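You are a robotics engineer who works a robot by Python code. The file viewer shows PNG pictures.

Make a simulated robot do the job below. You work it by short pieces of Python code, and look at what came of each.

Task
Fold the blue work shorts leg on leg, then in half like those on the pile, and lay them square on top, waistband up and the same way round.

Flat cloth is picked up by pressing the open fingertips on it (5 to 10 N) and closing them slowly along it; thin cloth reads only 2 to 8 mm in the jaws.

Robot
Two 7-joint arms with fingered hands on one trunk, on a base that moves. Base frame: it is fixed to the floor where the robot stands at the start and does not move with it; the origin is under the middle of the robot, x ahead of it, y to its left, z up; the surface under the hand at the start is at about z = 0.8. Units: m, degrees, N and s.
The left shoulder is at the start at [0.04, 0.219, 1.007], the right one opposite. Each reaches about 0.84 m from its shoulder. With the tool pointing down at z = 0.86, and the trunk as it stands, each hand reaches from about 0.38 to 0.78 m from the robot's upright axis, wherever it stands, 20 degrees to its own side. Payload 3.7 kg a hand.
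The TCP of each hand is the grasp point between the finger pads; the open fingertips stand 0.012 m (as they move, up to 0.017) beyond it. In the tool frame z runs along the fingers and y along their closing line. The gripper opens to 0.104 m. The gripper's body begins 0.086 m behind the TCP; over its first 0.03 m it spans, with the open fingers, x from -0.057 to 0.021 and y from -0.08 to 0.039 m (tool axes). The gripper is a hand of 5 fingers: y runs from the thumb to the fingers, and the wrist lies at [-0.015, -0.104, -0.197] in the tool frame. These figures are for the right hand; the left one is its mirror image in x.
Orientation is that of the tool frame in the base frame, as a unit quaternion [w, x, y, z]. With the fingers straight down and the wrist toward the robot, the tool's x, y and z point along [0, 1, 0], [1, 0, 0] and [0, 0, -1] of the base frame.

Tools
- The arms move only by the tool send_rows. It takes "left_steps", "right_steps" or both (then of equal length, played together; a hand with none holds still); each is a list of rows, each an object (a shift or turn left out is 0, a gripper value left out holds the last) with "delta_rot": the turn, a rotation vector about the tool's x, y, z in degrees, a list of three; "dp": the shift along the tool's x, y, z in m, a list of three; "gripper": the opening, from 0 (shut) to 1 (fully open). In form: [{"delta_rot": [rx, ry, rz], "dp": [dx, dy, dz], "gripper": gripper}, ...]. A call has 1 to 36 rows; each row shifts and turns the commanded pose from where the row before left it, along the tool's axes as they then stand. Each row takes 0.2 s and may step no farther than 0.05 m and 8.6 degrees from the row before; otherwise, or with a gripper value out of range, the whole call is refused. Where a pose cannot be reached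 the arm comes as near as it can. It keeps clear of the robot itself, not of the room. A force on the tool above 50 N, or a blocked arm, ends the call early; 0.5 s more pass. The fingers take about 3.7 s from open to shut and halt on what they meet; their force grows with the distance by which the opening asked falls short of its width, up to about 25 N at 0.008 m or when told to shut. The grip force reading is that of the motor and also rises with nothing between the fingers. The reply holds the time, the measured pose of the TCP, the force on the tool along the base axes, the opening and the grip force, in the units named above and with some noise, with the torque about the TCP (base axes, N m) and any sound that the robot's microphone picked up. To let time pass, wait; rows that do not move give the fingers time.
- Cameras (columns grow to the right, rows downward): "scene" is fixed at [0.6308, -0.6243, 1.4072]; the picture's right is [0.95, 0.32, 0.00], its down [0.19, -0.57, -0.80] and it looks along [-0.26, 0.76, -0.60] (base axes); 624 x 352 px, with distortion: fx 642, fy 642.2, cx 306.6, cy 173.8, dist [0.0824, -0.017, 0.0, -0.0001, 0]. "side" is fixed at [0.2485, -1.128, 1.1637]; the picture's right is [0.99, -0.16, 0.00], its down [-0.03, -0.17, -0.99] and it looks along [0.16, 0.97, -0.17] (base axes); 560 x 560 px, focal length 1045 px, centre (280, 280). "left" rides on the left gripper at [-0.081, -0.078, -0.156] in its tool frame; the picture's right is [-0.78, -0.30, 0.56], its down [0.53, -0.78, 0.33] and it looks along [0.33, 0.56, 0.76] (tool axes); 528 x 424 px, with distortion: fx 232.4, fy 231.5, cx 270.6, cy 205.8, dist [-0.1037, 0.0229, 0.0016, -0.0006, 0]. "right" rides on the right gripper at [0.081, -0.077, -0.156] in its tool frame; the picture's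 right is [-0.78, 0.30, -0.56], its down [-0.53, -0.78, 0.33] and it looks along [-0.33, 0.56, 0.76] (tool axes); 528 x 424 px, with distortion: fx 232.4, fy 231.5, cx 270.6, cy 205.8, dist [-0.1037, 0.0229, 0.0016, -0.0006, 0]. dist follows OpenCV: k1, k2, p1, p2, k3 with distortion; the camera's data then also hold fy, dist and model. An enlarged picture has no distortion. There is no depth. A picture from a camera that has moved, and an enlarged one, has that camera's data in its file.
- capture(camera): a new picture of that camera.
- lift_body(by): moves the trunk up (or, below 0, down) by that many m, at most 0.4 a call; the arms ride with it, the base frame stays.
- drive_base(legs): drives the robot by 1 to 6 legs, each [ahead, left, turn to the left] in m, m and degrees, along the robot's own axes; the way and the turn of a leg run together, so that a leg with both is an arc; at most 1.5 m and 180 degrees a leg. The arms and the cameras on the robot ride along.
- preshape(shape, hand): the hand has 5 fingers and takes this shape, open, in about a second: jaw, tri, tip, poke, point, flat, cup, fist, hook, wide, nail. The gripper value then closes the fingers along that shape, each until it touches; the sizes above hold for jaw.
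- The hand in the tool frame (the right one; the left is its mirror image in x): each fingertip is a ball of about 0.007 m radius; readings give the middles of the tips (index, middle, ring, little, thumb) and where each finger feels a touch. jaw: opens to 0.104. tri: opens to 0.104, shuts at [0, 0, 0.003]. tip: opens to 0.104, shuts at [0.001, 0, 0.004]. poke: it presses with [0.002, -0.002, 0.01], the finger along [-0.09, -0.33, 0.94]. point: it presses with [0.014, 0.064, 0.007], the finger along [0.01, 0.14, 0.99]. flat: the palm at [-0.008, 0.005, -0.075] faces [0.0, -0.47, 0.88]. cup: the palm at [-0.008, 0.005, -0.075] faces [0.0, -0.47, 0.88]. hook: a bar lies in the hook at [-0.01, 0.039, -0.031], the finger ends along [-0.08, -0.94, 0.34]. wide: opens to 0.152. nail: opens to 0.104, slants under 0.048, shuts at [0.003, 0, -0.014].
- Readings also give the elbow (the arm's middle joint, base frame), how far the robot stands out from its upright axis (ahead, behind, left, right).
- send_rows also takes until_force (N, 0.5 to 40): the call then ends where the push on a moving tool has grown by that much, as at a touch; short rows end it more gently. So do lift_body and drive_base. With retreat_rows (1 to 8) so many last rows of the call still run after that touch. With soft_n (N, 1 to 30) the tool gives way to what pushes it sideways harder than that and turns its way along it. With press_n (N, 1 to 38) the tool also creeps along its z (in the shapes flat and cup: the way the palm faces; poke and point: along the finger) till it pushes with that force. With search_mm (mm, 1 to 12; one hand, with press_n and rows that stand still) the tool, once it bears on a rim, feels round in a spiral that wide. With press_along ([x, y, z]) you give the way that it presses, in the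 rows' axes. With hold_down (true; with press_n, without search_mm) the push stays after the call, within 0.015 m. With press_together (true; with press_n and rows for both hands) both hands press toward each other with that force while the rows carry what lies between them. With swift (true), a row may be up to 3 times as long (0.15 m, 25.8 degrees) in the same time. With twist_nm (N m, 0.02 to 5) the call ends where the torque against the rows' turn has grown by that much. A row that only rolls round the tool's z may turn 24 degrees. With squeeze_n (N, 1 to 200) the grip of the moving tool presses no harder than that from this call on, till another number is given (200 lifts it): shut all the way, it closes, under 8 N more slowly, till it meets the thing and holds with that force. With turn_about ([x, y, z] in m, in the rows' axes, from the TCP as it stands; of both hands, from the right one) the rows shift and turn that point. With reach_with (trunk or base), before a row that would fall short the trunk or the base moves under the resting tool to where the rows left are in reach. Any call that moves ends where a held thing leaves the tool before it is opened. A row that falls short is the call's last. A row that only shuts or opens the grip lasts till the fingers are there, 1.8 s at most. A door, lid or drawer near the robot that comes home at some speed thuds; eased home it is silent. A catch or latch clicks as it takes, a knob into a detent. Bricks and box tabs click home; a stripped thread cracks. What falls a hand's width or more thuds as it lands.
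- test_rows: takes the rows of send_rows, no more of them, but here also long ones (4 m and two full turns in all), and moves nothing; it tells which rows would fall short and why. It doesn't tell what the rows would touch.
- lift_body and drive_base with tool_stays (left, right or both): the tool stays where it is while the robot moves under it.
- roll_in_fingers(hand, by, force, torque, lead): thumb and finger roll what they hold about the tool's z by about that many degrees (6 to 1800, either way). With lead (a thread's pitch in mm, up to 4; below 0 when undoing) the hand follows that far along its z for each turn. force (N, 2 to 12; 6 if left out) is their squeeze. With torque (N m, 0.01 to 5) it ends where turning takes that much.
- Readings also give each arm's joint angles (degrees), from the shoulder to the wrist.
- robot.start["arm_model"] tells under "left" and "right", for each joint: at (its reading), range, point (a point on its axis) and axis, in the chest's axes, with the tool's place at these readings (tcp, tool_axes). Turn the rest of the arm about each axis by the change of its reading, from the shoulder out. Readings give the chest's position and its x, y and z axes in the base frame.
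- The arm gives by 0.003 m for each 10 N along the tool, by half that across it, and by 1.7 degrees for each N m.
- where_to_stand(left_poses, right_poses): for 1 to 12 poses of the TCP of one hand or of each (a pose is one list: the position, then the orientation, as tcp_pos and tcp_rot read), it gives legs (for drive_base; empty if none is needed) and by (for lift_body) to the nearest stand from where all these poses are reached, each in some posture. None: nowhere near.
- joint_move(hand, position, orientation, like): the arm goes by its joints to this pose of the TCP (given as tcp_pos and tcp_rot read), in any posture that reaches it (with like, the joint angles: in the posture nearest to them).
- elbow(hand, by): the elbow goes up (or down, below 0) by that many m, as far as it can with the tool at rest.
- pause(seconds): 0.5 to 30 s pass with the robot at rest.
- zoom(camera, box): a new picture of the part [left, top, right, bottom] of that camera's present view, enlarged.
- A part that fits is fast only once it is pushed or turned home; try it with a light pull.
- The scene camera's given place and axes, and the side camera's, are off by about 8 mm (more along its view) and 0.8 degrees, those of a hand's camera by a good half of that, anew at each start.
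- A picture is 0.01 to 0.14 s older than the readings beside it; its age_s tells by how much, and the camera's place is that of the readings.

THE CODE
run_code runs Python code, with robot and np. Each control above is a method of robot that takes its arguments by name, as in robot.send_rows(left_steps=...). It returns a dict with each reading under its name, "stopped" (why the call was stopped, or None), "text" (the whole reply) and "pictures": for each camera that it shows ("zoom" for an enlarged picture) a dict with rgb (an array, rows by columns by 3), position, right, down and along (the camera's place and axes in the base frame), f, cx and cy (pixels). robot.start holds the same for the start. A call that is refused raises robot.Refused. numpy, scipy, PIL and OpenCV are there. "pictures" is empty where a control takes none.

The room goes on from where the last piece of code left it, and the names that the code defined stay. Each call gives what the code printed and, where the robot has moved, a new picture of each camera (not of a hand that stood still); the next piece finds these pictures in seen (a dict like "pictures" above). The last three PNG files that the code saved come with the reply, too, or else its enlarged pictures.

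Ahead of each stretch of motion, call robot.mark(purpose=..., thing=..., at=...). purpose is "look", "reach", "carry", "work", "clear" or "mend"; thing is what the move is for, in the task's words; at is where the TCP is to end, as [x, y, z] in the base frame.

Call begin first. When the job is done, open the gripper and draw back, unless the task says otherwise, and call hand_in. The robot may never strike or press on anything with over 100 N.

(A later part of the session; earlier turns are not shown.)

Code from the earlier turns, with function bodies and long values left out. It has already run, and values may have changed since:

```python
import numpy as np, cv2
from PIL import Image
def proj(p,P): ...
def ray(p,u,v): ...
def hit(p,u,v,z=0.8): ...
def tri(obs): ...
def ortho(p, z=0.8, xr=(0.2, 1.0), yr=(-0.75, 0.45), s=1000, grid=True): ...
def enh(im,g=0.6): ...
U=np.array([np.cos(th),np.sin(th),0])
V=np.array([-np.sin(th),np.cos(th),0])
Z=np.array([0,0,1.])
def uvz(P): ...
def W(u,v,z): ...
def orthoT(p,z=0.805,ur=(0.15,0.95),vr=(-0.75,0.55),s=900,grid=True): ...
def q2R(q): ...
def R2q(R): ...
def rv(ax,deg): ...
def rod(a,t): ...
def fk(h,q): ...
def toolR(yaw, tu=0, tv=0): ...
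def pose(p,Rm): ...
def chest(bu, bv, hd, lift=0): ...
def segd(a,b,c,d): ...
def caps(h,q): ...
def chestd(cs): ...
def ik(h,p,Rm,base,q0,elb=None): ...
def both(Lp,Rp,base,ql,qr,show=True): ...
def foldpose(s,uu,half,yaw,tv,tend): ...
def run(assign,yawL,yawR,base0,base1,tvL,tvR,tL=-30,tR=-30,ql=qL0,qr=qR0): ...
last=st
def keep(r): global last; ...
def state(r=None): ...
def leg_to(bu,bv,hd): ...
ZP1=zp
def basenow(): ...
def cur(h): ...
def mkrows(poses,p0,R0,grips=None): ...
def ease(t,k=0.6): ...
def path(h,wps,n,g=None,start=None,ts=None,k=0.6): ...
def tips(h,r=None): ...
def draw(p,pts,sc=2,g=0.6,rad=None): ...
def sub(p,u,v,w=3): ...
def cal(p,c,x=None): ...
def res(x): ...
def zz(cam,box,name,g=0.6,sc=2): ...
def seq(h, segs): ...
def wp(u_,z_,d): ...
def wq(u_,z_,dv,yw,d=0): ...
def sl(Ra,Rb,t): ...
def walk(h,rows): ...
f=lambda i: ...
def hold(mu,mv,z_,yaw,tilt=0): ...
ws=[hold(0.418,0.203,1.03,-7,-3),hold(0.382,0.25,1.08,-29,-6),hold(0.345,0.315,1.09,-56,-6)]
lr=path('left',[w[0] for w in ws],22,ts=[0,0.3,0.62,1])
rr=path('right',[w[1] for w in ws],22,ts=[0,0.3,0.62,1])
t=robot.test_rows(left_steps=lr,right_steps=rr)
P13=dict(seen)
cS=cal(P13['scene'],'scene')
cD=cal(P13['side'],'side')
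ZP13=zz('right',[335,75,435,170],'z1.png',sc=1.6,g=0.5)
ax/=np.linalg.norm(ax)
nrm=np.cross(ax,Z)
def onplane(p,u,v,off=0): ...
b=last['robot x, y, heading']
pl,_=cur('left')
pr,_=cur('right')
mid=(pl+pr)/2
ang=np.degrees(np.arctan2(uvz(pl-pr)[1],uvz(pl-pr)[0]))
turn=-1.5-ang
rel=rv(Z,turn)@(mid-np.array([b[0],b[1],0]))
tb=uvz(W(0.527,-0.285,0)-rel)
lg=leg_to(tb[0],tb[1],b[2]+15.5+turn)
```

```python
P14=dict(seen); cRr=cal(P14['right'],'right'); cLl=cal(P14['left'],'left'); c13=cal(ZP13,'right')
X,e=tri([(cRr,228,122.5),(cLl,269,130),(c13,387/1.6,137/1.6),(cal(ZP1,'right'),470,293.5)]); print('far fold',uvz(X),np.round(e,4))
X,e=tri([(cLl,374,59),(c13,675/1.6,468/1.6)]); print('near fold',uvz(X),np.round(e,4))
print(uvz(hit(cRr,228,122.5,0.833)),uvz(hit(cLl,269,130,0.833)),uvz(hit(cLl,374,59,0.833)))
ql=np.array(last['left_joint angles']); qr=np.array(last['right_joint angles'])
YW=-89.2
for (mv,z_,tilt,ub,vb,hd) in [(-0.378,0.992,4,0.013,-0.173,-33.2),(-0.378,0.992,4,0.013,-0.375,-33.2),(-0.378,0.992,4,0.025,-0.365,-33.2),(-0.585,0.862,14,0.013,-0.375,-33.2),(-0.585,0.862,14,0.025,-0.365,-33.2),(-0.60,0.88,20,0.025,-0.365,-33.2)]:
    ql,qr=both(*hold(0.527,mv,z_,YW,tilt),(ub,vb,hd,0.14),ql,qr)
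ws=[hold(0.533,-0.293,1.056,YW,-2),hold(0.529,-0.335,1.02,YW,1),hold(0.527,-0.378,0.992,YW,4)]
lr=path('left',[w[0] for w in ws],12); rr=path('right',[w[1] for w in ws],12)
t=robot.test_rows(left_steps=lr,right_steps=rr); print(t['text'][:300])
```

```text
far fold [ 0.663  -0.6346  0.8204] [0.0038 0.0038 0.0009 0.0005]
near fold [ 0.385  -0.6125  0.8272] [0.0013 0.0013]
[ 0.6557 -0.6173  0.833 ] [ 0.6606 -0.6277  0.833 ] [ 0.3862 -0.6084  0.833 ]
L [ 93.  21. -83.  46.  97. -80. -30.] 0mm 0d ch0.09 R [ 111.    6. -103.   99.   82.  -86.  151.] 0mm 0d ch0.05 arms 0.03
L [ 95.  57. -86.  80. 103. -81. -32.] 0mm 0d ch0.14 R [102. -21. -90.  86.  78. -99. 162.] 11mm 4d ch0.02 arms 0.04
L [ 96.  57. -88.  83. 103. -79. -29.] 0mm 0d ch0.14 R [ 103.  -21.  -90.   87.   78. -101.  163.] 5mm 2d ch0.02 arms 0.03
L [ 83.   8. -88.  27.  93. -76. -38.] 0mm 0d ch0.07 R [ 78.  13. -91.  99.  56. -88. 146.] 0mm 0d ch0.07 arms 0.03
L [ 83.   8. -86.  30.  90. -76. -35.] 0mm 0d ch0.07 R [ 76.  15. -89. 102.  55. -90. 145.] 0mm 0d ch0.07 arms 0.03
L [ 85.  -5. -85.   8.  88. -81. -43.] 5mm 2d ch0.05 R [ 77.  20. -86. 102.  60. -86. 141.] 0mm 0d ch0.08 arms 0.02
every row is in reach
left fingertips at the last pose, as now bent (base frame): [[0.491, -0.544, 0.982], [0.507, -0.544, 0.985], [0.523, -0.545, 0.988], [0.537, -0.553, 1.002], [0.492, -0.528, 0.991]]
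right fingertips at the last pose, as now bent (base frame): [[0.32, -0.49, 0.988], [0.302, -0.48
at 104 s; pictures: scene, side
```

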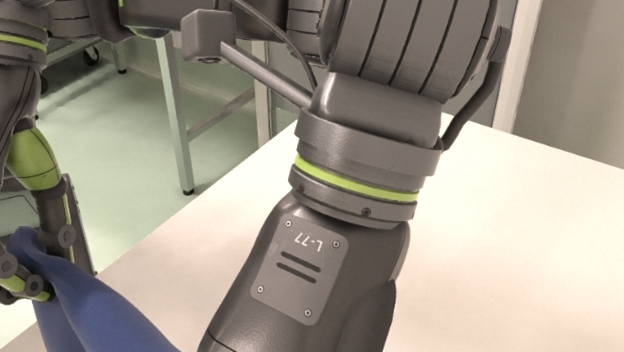

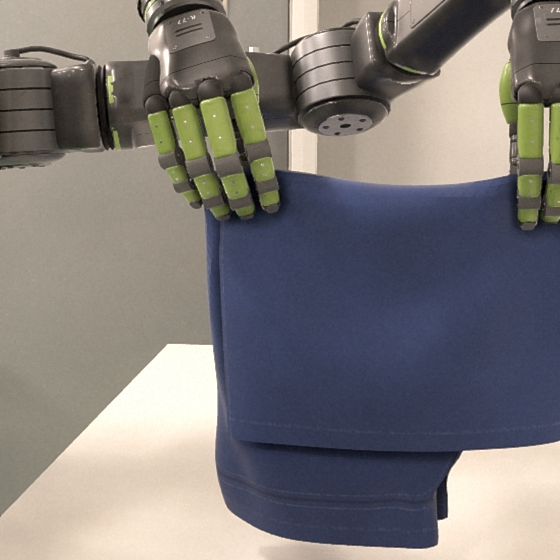

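```python
YW=-89.7
ws=[hold(0.533,-0.298,1.056,YW,-2),hold(0.529,-0.345,1.018,YW,1),hold(0.527,-0.395,0.988,YW,4)]
lr=path('left',[w[0] for w in ws],13); rr=path('right',[w[1] for w in ws],13)
t=robot.test_rows(left_steps=lr,right_steps=rr); print(t['text'][:100])
if t['text'].startswith('every row'):
    r=keep(robot.send_rows(left_steps=lr,right_steps=rr)); state()
```

```text
every row is in reach
left fingertips at the last pose, as now bent (base frame): [[0.486, -0.561, 0
left uvz [ 0.624  -0.3978  0.9869] y [ 0.01 -0.96 -0.28] z [-0.    0.28 -0.96] F [-0.4  0.4 -1.2] w 0.005 gf 24.8 q [90.6, 18.2, -75.8, 44.6, 90.4, -82.3, -30.4]
right uvz [ 0.4305 -0.3916  0.989 ] y [ 0.11 -0.97 -0.22] z [ 0.29  0.25 -0.93] F [-0.   0.5 -0.3] w 0.0061 gf 11.0 q [104.3, 8.6, -97.4, 100.6, 75.4, -92.5, 149.7]
base [ 0.0127 -0.1726] -33.2 chest z 1.1494 t 107.4 stopped None
at 108 s; pictures: scene, right, left, side
```

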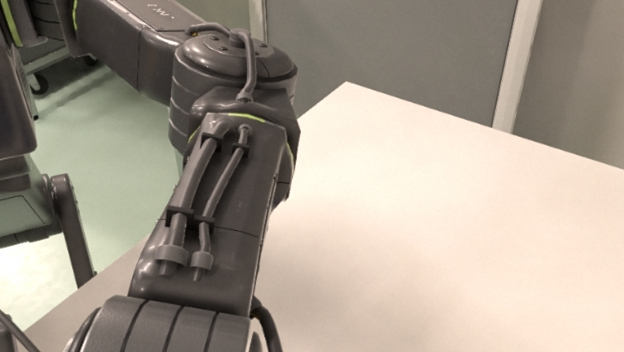

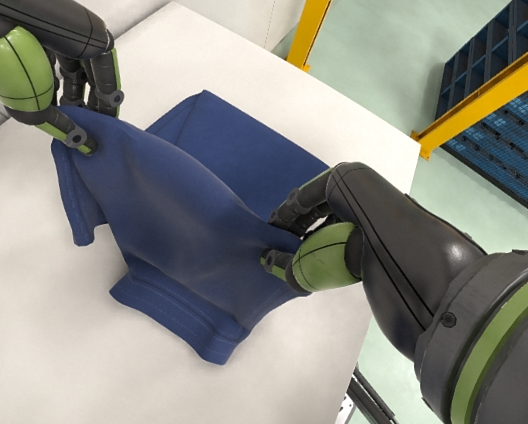

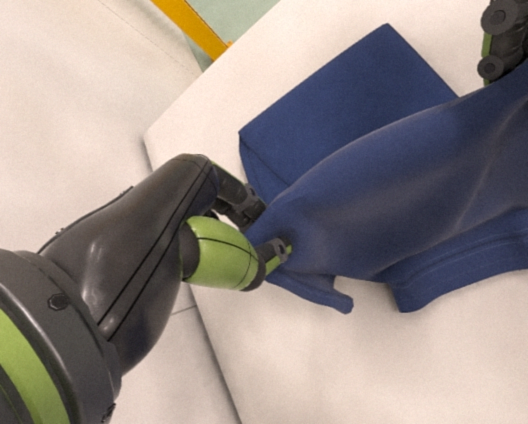

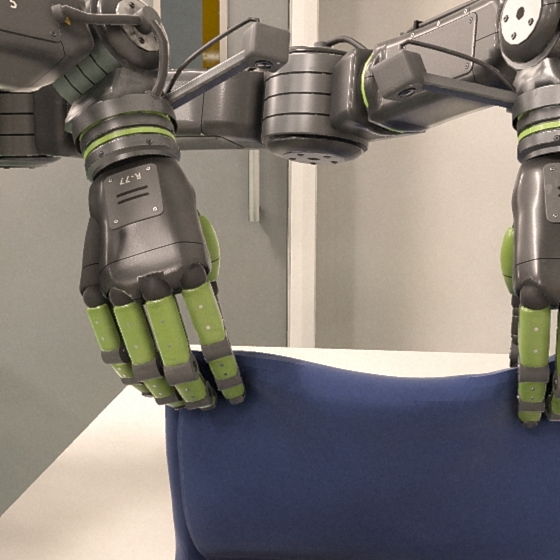

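```python
lg=leg_to(0.022,-0.372,last['robot x, y, heading'][2]+15.5); print(lg)
r=keep(robot.drive_base(legs=[lg],tool_stays='both')); state(); print(r['text'][:300])
```

```text
[0.11698686712365576, -0.16175979651115766, 0.0]
left uvz [ 0.6236 -0.3963  0.9873] y [ 0.01 -0.96 -0.28] z [-0.    0.28 -0.96] F [-0.4  0.2 -1. ] w 0.005 gf 24.8 q [87.9, 55.2, -75.5, 83.6, 96.8, -83.9, -27.7]
right uvz [ 0.4312 -0.3897  0.989 ] y [ 0.11 -0.97 -0.22] z [ 0.29  0.24 -0.93] F [ 0.   0.6 -0.2] w 0.0061 gf 11.3 q [105.3, -22.4, -92.4, 85.6, 81.1, -100.2, 164.3]
base [ 0.0227 -0.376 ] -33.1 chest z 1.1474 t 112.3 stopped None
clock: 112.3
left_tcp_pos: [0.495, -0.5485, 0.9873]
left_tcp_rot: [-0.139, 0.982, -0.128, 0.019]
left_wrist_force: [-0.3, 0.3, -1.0]
left_ft_torque: [-0.03, -0.05, 0.02]
left_grip_width: 0.005
left_gripper_force: 24.8
left_shape: jaw
left_fingertips: [[-0.0047, 0.0149, 0.0052], [0.0114, 0.0094, 0.00
at 113 s; pictures: scene, side
```

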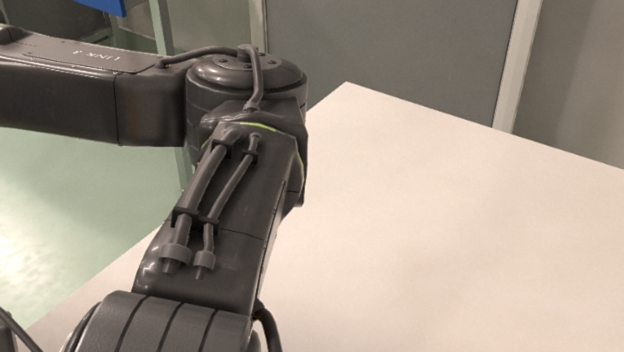

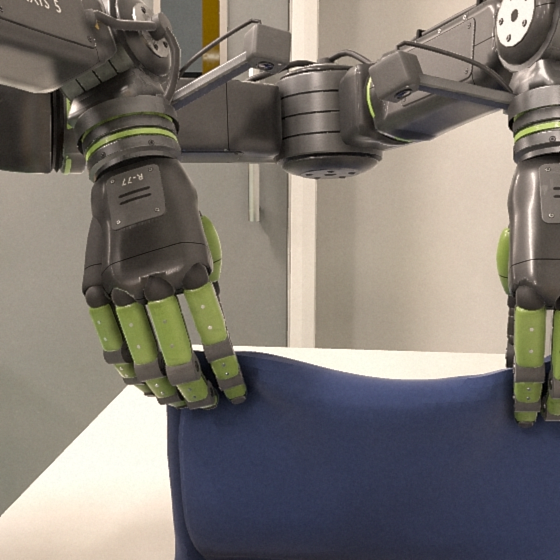

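```python
ws=[hold(0.526,-0.46,0.955,YW,7),hold(0.525,-0.52,0.915,YW,11),hold(0.524,-0.565,0.878,YW,14)]
lr=path('left',[w[0] for w in ws],18); rr=path('right',[w[1] for w in ws],18)
t=robot.test_rows(left_steps=lr,right_steps=rr); print(t['text'][:300])
if t['text'].startswith('every row'):
    r=keep(robot.send_rows(left_steps=lr,right_steps=rr)); state(); print(uvz(r['left_elbow']),uvz(r['right_elbow']))
    Image.fromarray(orthoT(cal(seen['right'],'right'),z=0.845,ur=(0.3,0.78),vr=(-0.72,-0.22),s=1700)).save('z1.png') if 'right' in seen else None
```

```text
every row is in reach
left fingertips at the last pose, as now bent (base frame): [[0.439, -0.724, 0.866], [0.455, -0.724, 0.87], [0.472, -0.726, 0.874], [0.484, -0.737, 0.886], [0.44, -0.708, 0.878]]
right fingertips at the last pose, as now bent (base frame): [[0.267, -0.668, 0.871], [0.25, -0.662
left uvz [ 0.6212 -0.5695  0.8772] y [ 0.01 -0.9  -0.44] z [ 0.    0.44 -0.9 ] F [-0.1  1.5  0.2] w 0.005 gf 25.2 q [83.1, 18.4, -83.6, 47.4, 87.3, -78.5, -28.3]
right uvz [ 0.4272 -0.5623  0.8786] y [ 0.11 -0.92 -0.38] z [ 0.29  0.4  -0.87] F [-0.5  1.5  0.1] w 0.0061 gf 11.3 q [86.6, 10.9, -97.6, 103.3, 62.6, -86.3, 154.8]
base [ 0.0227 -0.3759] -33.1 chest z 1.1467 t 116.5 stopped None
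[ 0.4766 -0.3111  1.1131] [ 0.1781 -0.7849  1.1259]
at 117 s; pictures: scene, right, left, side, z1.png
```

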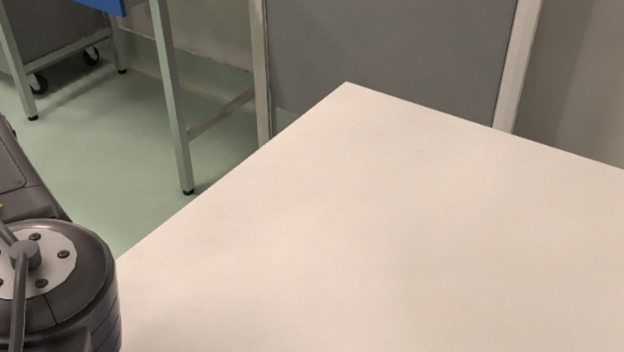

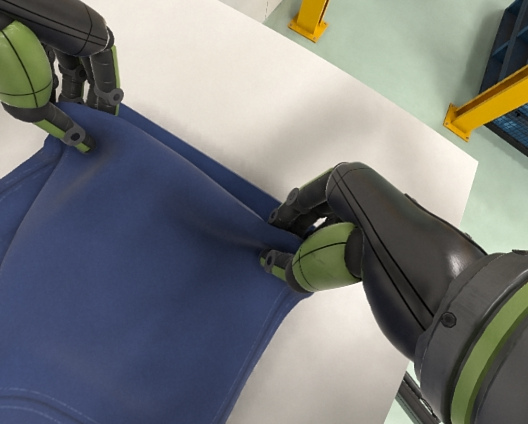

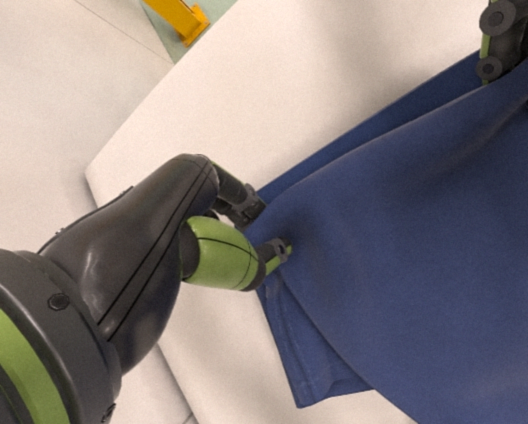

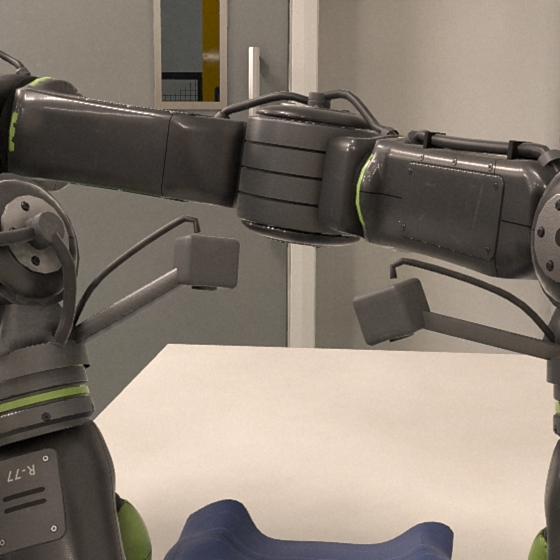

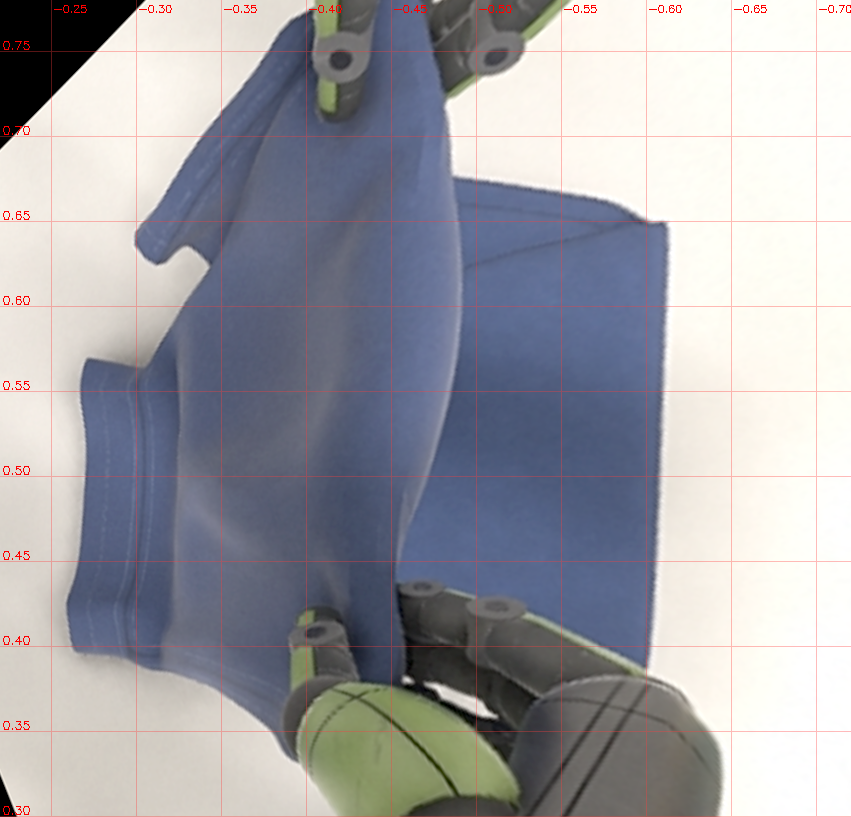

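```python
P15=dict(seen); cRr=cal(P15['right'],'right'); cLl=cal(P15['left'],'left'); cD=cal(P15['side'],'side')
Image.fromarray(orthoT(cRr,z=0.835,ur=(0.3,0.78),vr=(-0.72,-0.25),s=1700)).save('z1.png')
Image.fromarray(orthoT(cLl,z=0.835,ur=(0.3,0.78),vr=(-0.72,-0.25),s=1700)).save('z2.png')
for nm,uv in {'waist in':(228,499),'waist out':(445,523)}.items(): print(nm,[uvz(hit(cD,*uv,z)) for z in (0.845,0.855,0.865)])
```

```text
waist in [array([ 0.4091, -0.2158,  0.845 ]), array([ 0.4132, -0.241 ,  0.855 ]), array([ 0.4174, -0.2662,  0.865 ])]
waist out [array([ 0.5826, -0.2477,  0.845 ]), array([ 0.5813, -0.2719,  0.855 ]), array([ 0.58  , -0.2961,  0.865 ])]
at 117 s; pictures: z1.png, z2.png
```

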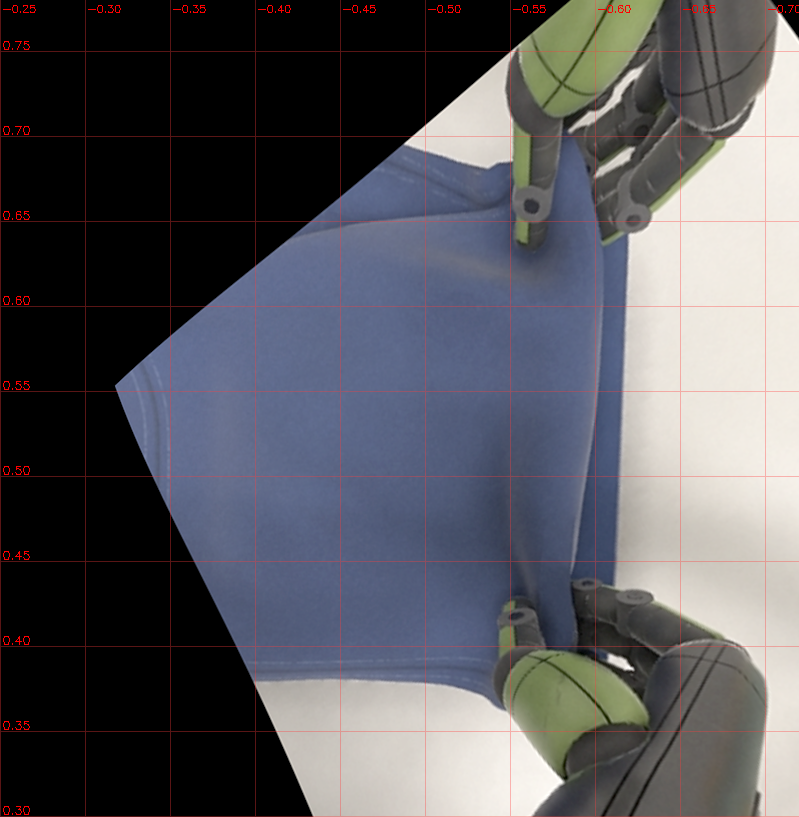

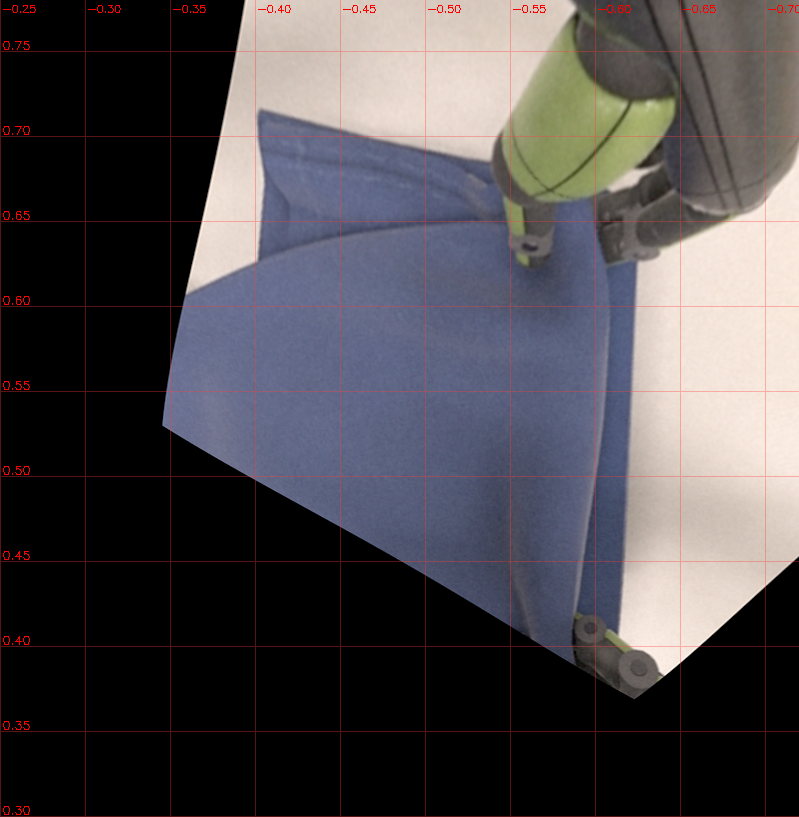

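```python
ws=[hold(0.5235,-0.591,0.864,YW,15)]
lr=path('left',[w[0] for w in ws],6); rr=path('right',[w[1] for w in ws],6)
t=robot.test_rows(left_steps=lr,right_steps=rr); print(t['text'][:300])
if t['text'].startswith('every row'):
    r=keep(robot.send_rows(left_steps=lr,right_steps=rr)); state()
    for h in ['left','right']: print(h,[uvz(x) for x in tips(h)[[0,1,2,4]]])
    pr_=robot.capture(camera='right')['pictures']['right']; pl_=robot.capture(camera='left')['pictures']['left']
    Image.fromarray(orthoT(cal(pr_,'right'),z=0.84,ur=(0.3,0.78),vr=(-0.72,-0.25),s=1500)).save('z1.png')
    Image.fromarray(orthoT(cal(pl_,'left'),z=0.84,ur=(0.3,0.78),vr=(-0.72,-0.25),s=1500)).save('z2.png')
```

```text
every row is in reach
left fingertips at the last pose, as now bent (base frame): [[0.432, -0.747, 0.852], [0.448, -0.748, 0.856], [0.464, -0.749, 0.859], [0.477, -0.76, 0.871], [0.433, -0.732, 0.864]]
right fingertips at the last pose, as now bent (base frame): [[0.26, -0.692, 0.857], [0.243, -0.68
left uvz [ 0.62   -0.5936  0.8647] y [ 0.01 -0.89 -0.46] z [-0.02  0.46 -0.89] F [-0.   3.8  5.4] w 0.0046 gf 25.2 q [82.6, 9.1, -83.3, 32.3, 87.3, -78.9, -33.7]
right uvz [ 0.4262 -0.5868  0.8656] y [ 0.12 -0.91 -0.41] z [ 0.29  0.42 -0.86] F [-0.6  1.8  2.7] w 0.0059 gf 21.5 q [84.9, 15.3, -98.0, 103.3, 61.3, -82.7, 151.5]
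base [ 0.0228 -0.3759] -33.1 chest z 1.147 t 118.2 stopped None
left [array([ 0.6153, -0.6045,  0.8533]), array([ 0.6322, -0.6005,  0.8562]), array([ 0.647 , -0.5997,  0.8616]), array([ 0.6126, -0.5898,  0.8658])]
right [array([ 0.4359, -0.5961,  0.8584]), array([ 0.4188, -0.5957,  0.8538]), array([ 0.4008, -0.5926,  0.8535]), array([ 0.4262, -0.5776,  0.8669])]
at 119 s; pictures: scene, right, left, side, z1.png, z2.png
```

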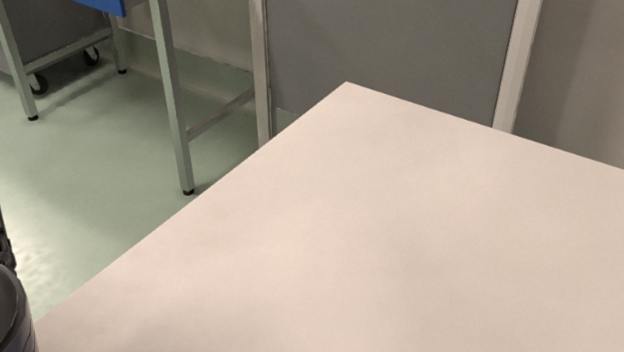

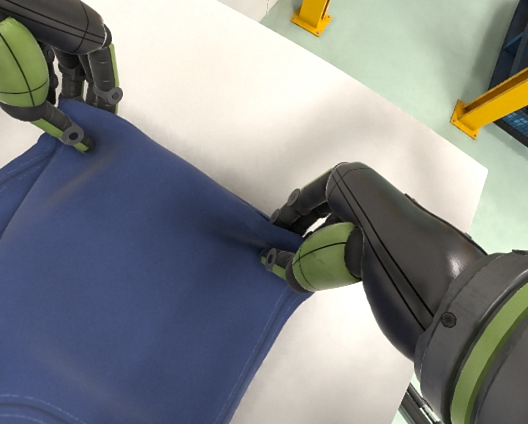

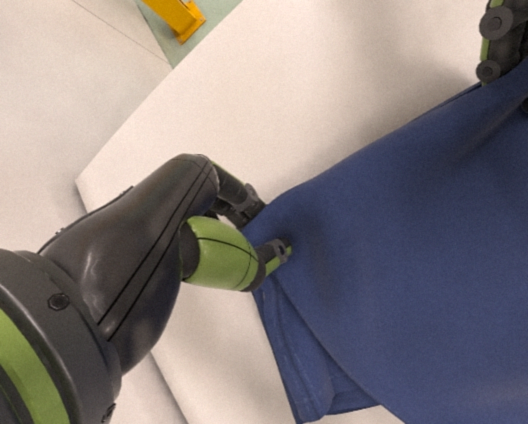

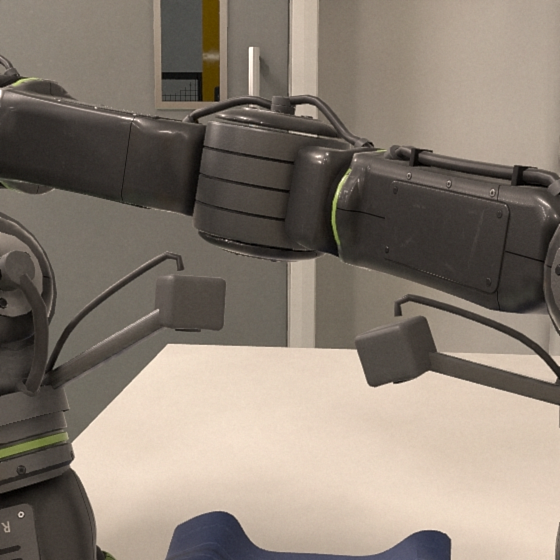

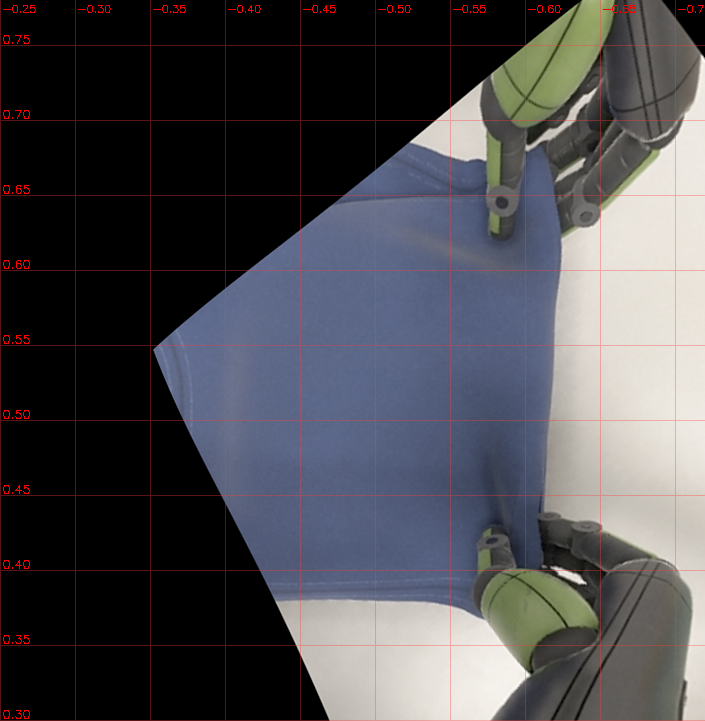

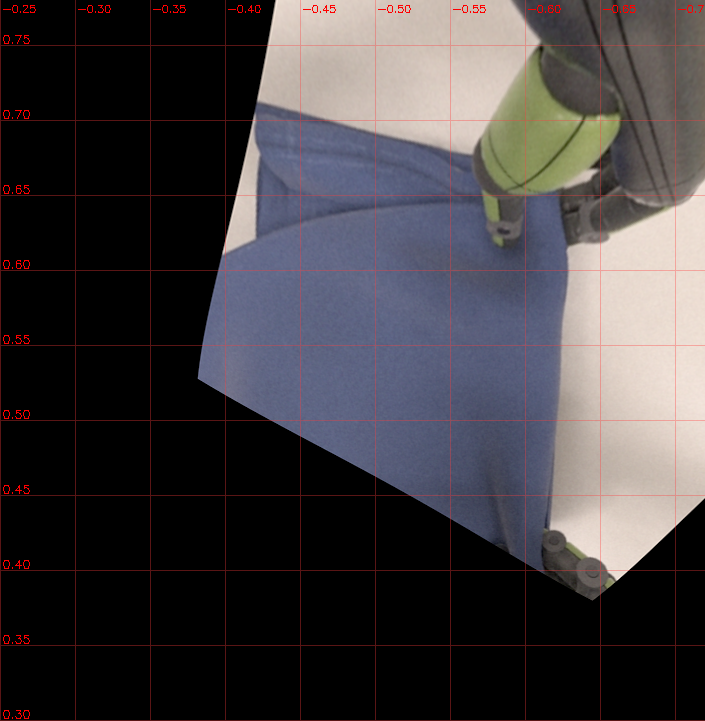

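```python
pl,Rl=cur('left'); pr,Rr=cur('right')
Tb=rv(U,-8); Tc=rv(U,-16)
print(uvz((Tb@Rl)[:,2]))
lr=seq('left',[([(pl+Z*0.024-V*0.006,Rl)],14,(0.05,0.78),0),
               ([(pl+Z*0.075-V*0.012,Tb@Rl),(W(0.655,-0.53,1.04),Tc@Rl)],12,(0.78,1.0),0.5)])
rr=seq('right',[([(pr+Z*0.024-V*0.006,Rr)],14,(0.06,0.78),0),
               ([(pr+Z*0.075-V*0.012,Tb@Rr),(W(0.36,-0.55,1.04),Tc@Rr)],12,(0.78,1.0),0.5)])
t=robot.test_rows(left_steps=lr,right_steps=rr); print(t['text'][:300])
if t['text'].startswith('every row'):
    robot.mark(purpose='clear',thing='blue work shorts',at=[float(a) for a in W(0.655,-0.53,1.04)])
    r=keep(robot.send_rows(left_steps=lr,right_steps=rr)); state()
    pr_=robot.capture(camera='right')['pictures']['right']; pl_=robot.capture(camera='left')['pictures']['left']
    Image.fromarray(orthoT(cal(pr_,'right'),z=0.85,ur=(0.3,0.78),vr=(-0.72,-0.25),s=1600)).save('z1.png')
    Image.fromarray(orthoT(cal(pl_,'left'),z=0.85,ur=(0.3,0.78),vr=(-0.72,-0.25),s=1600)).save('z2.png')
```

```text
[-0.0156  0.3288 -0.9443]
every row is in reach
left fingertips at the last pose, as now bent (base frame): [[0.481, -0.698, 1.03], [0.498, -0.699, 1.032], [0.514, -0.698, 1.037], [0.527, -0.706, 1.049], [0.483, -0.68, 1.038]]
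right fingertips at the last pose, as now bent (base frame): [[0.204, -0.641, 1.035], [0.189, -0.63
left uvz [ 0.6543 -0.5296  1.0384] y [ 0.01 -0.98 -0.2 ] z [-0.01  0.2  -0.98] F [-0.3  0.2 -0.4] w 0.104 gf 0.1 q [93.8, 30.6, -73.5, 53.7, 95.8, -85.5, -32.3]
right uvz [ 0.3598 -0.5512  1.0401] y [ 0.11 -0.98 -0.14] z [ 0.28  0.17 -0.94] F [-0.   0.5  0.1] w 0.0987 gf 0.1 q [116.9, 7.0, -94.6, 114.9, 88.5, -99.0, 162.3]
base [ 0.0227 -0.3759] -33.1 chest z 1.1479 t 126.4 stopped None
at 126 s; pictures: scene, right, left, side, z1.png, z2.png
```

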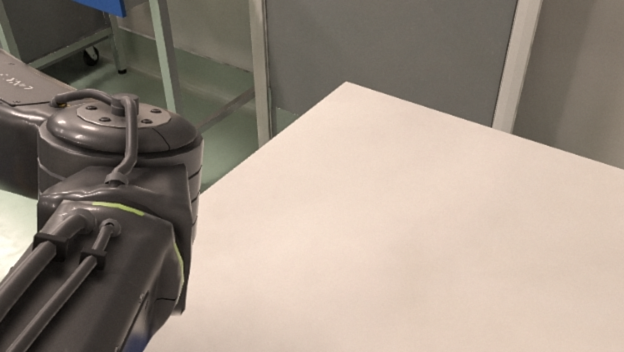

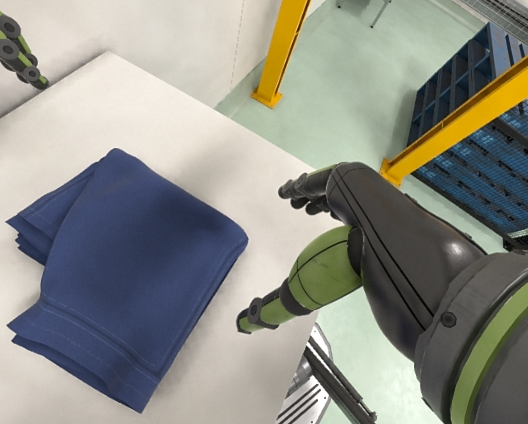

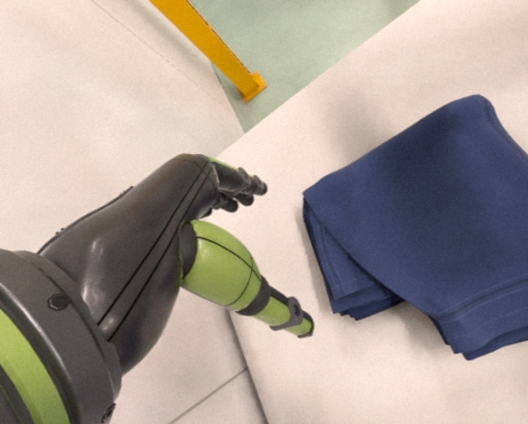

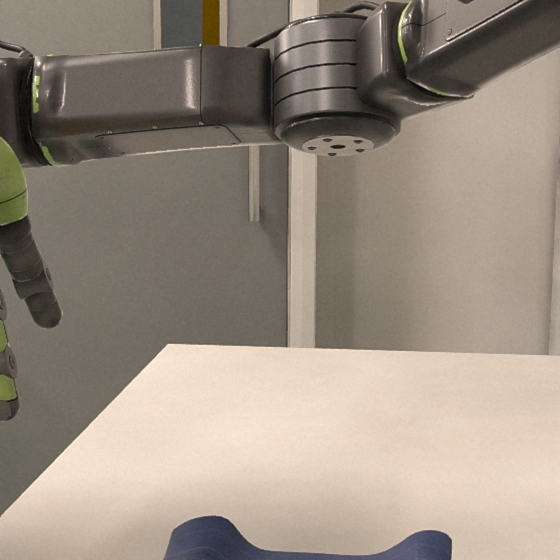

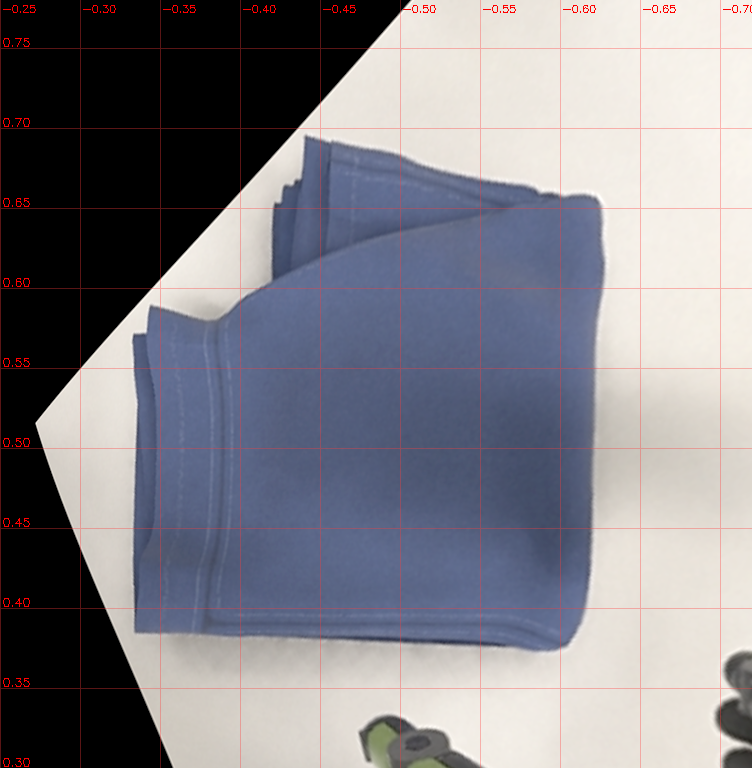

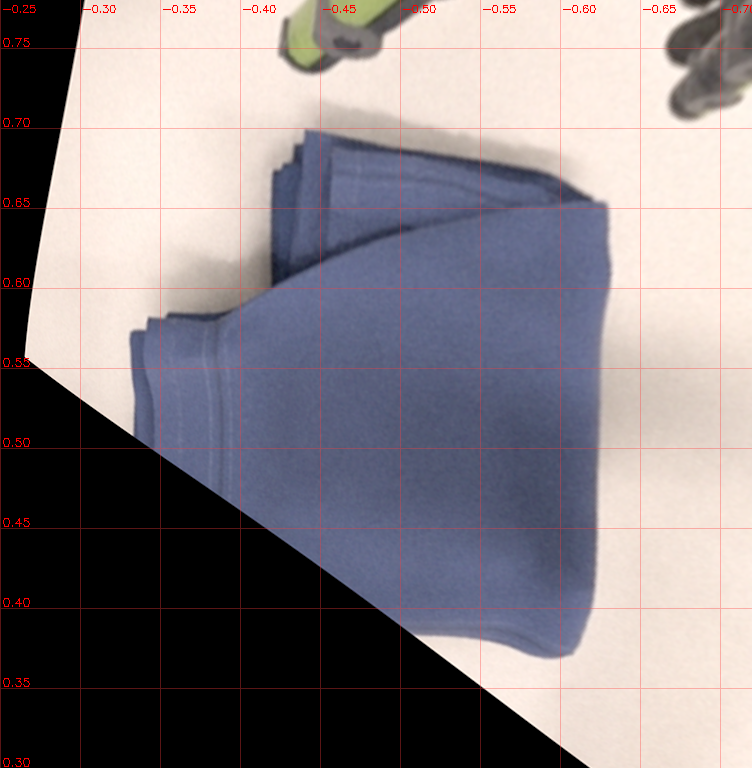

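```python
a=seen['right']['rgb'].astype(float)
r=keep(robot.pause(seconds=2)); state()
p2=robot.capture(camera='right')['pictures']['right']
def mask(im): im=im.astype(float); return (im[...,2]-im[...,0]>18)[130:424,0:235]
print('outline change px',int((mask(a)^mask(p2['rgb'])).sum()),'of',int(mask(a).sum()))
zz('right',[0,135,260,424],'z1.png',sc=2,g=0.5); zz('left',[290,85,528,370],'z2.png',sc=2,g=0.5);
```

```text
left uvz [ 0.6543 -0.5297  1.0384] y [ 0.01 -0.98 -0.2 ] z [-0.01  0.2  -0.98] F [-0.3  0.2 -0.3] w 0.104 gf 0.1 q [93.8, 30.6, -73.5, 53.7, 95.8, -85.5, -32.3]
right uvz [ 0.36   -0.5512  1.0401] y [ 0.11 -0.98 -0.15] z [ 0.28  0.17 -0.94] F [-0.1  0.6  0.2] w 0.0987 gf 0.0 q [116.9, 7.0, -94.6, 114.9, 88.5, -98.9, 162.3]
base [ 0.0227 -0.3759] -33.1 chest z 1.1479 t 128.4 stopped None
outline change px 95 of 37261
at 128 s; pictures: scene, side, z1.png, z2.png
```

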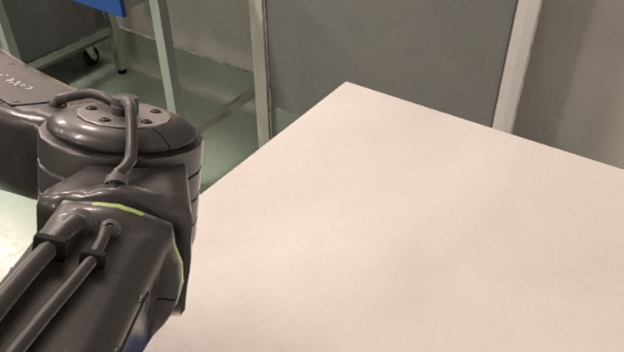

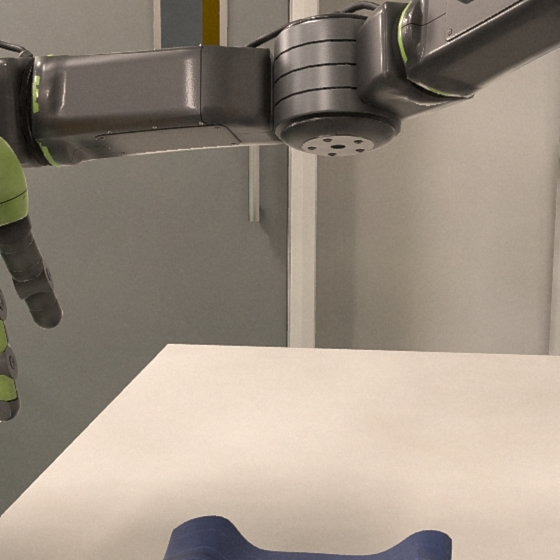

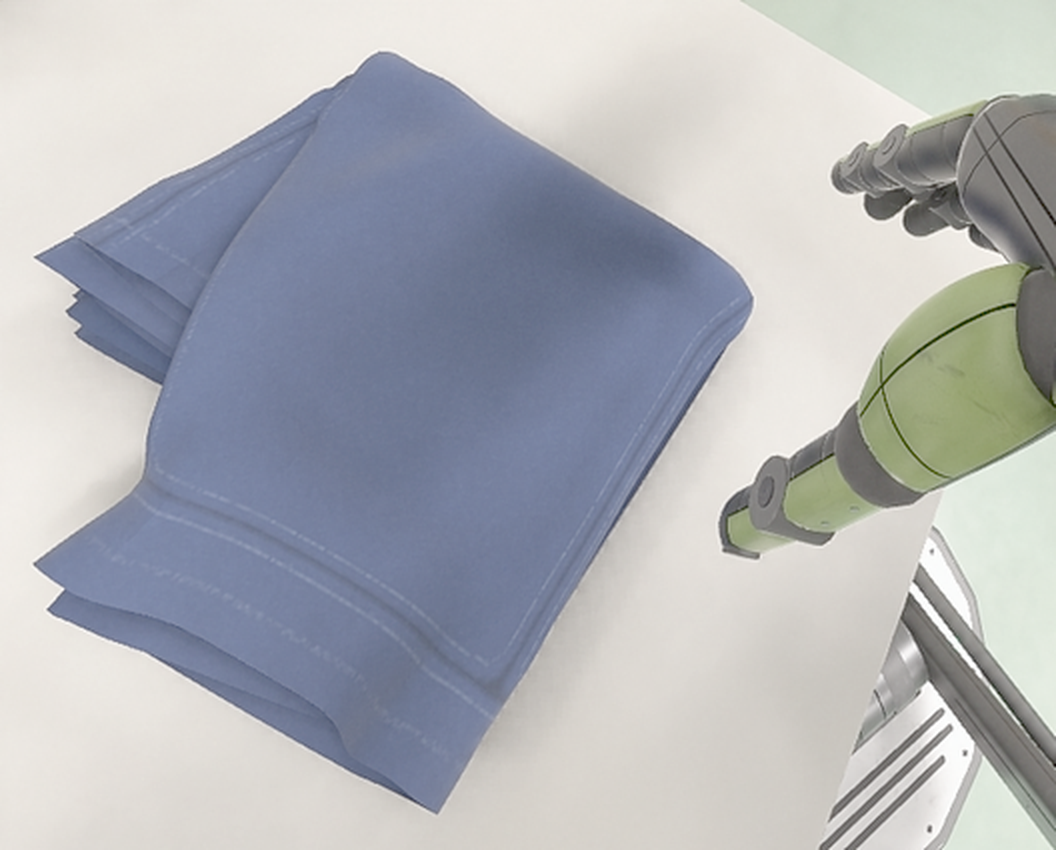

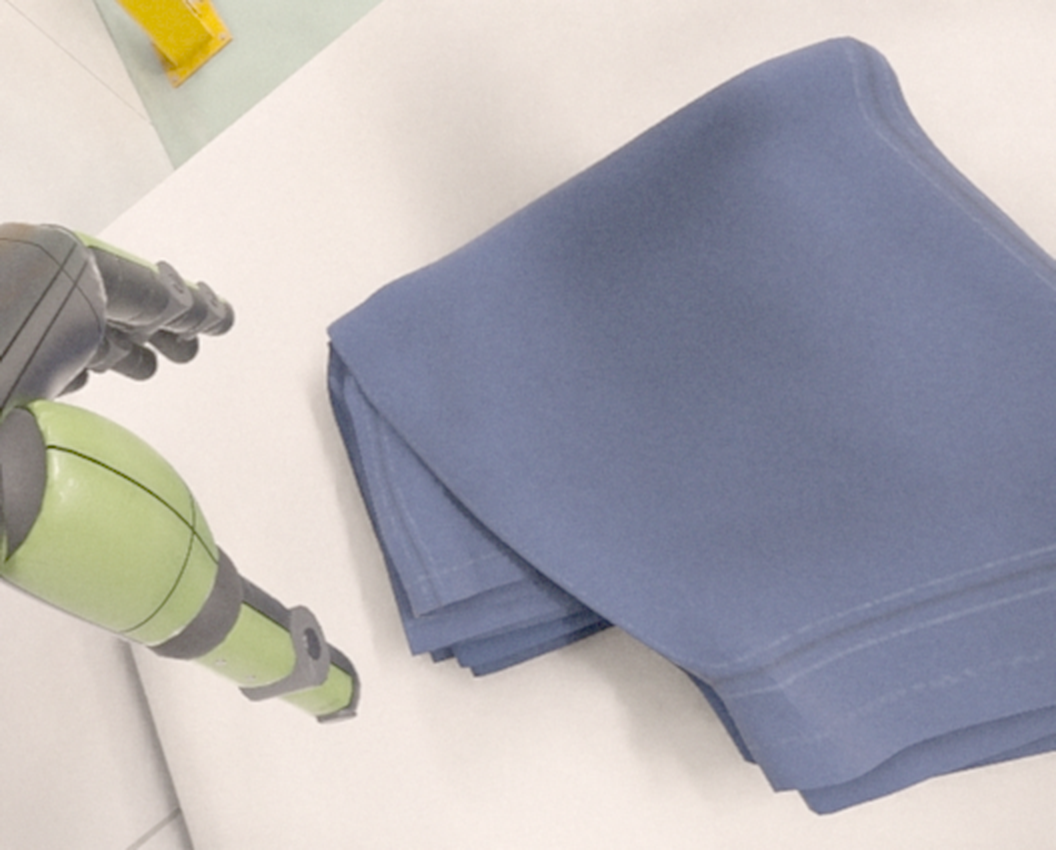

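Request:
hand_in()

```text
Handed in.
```

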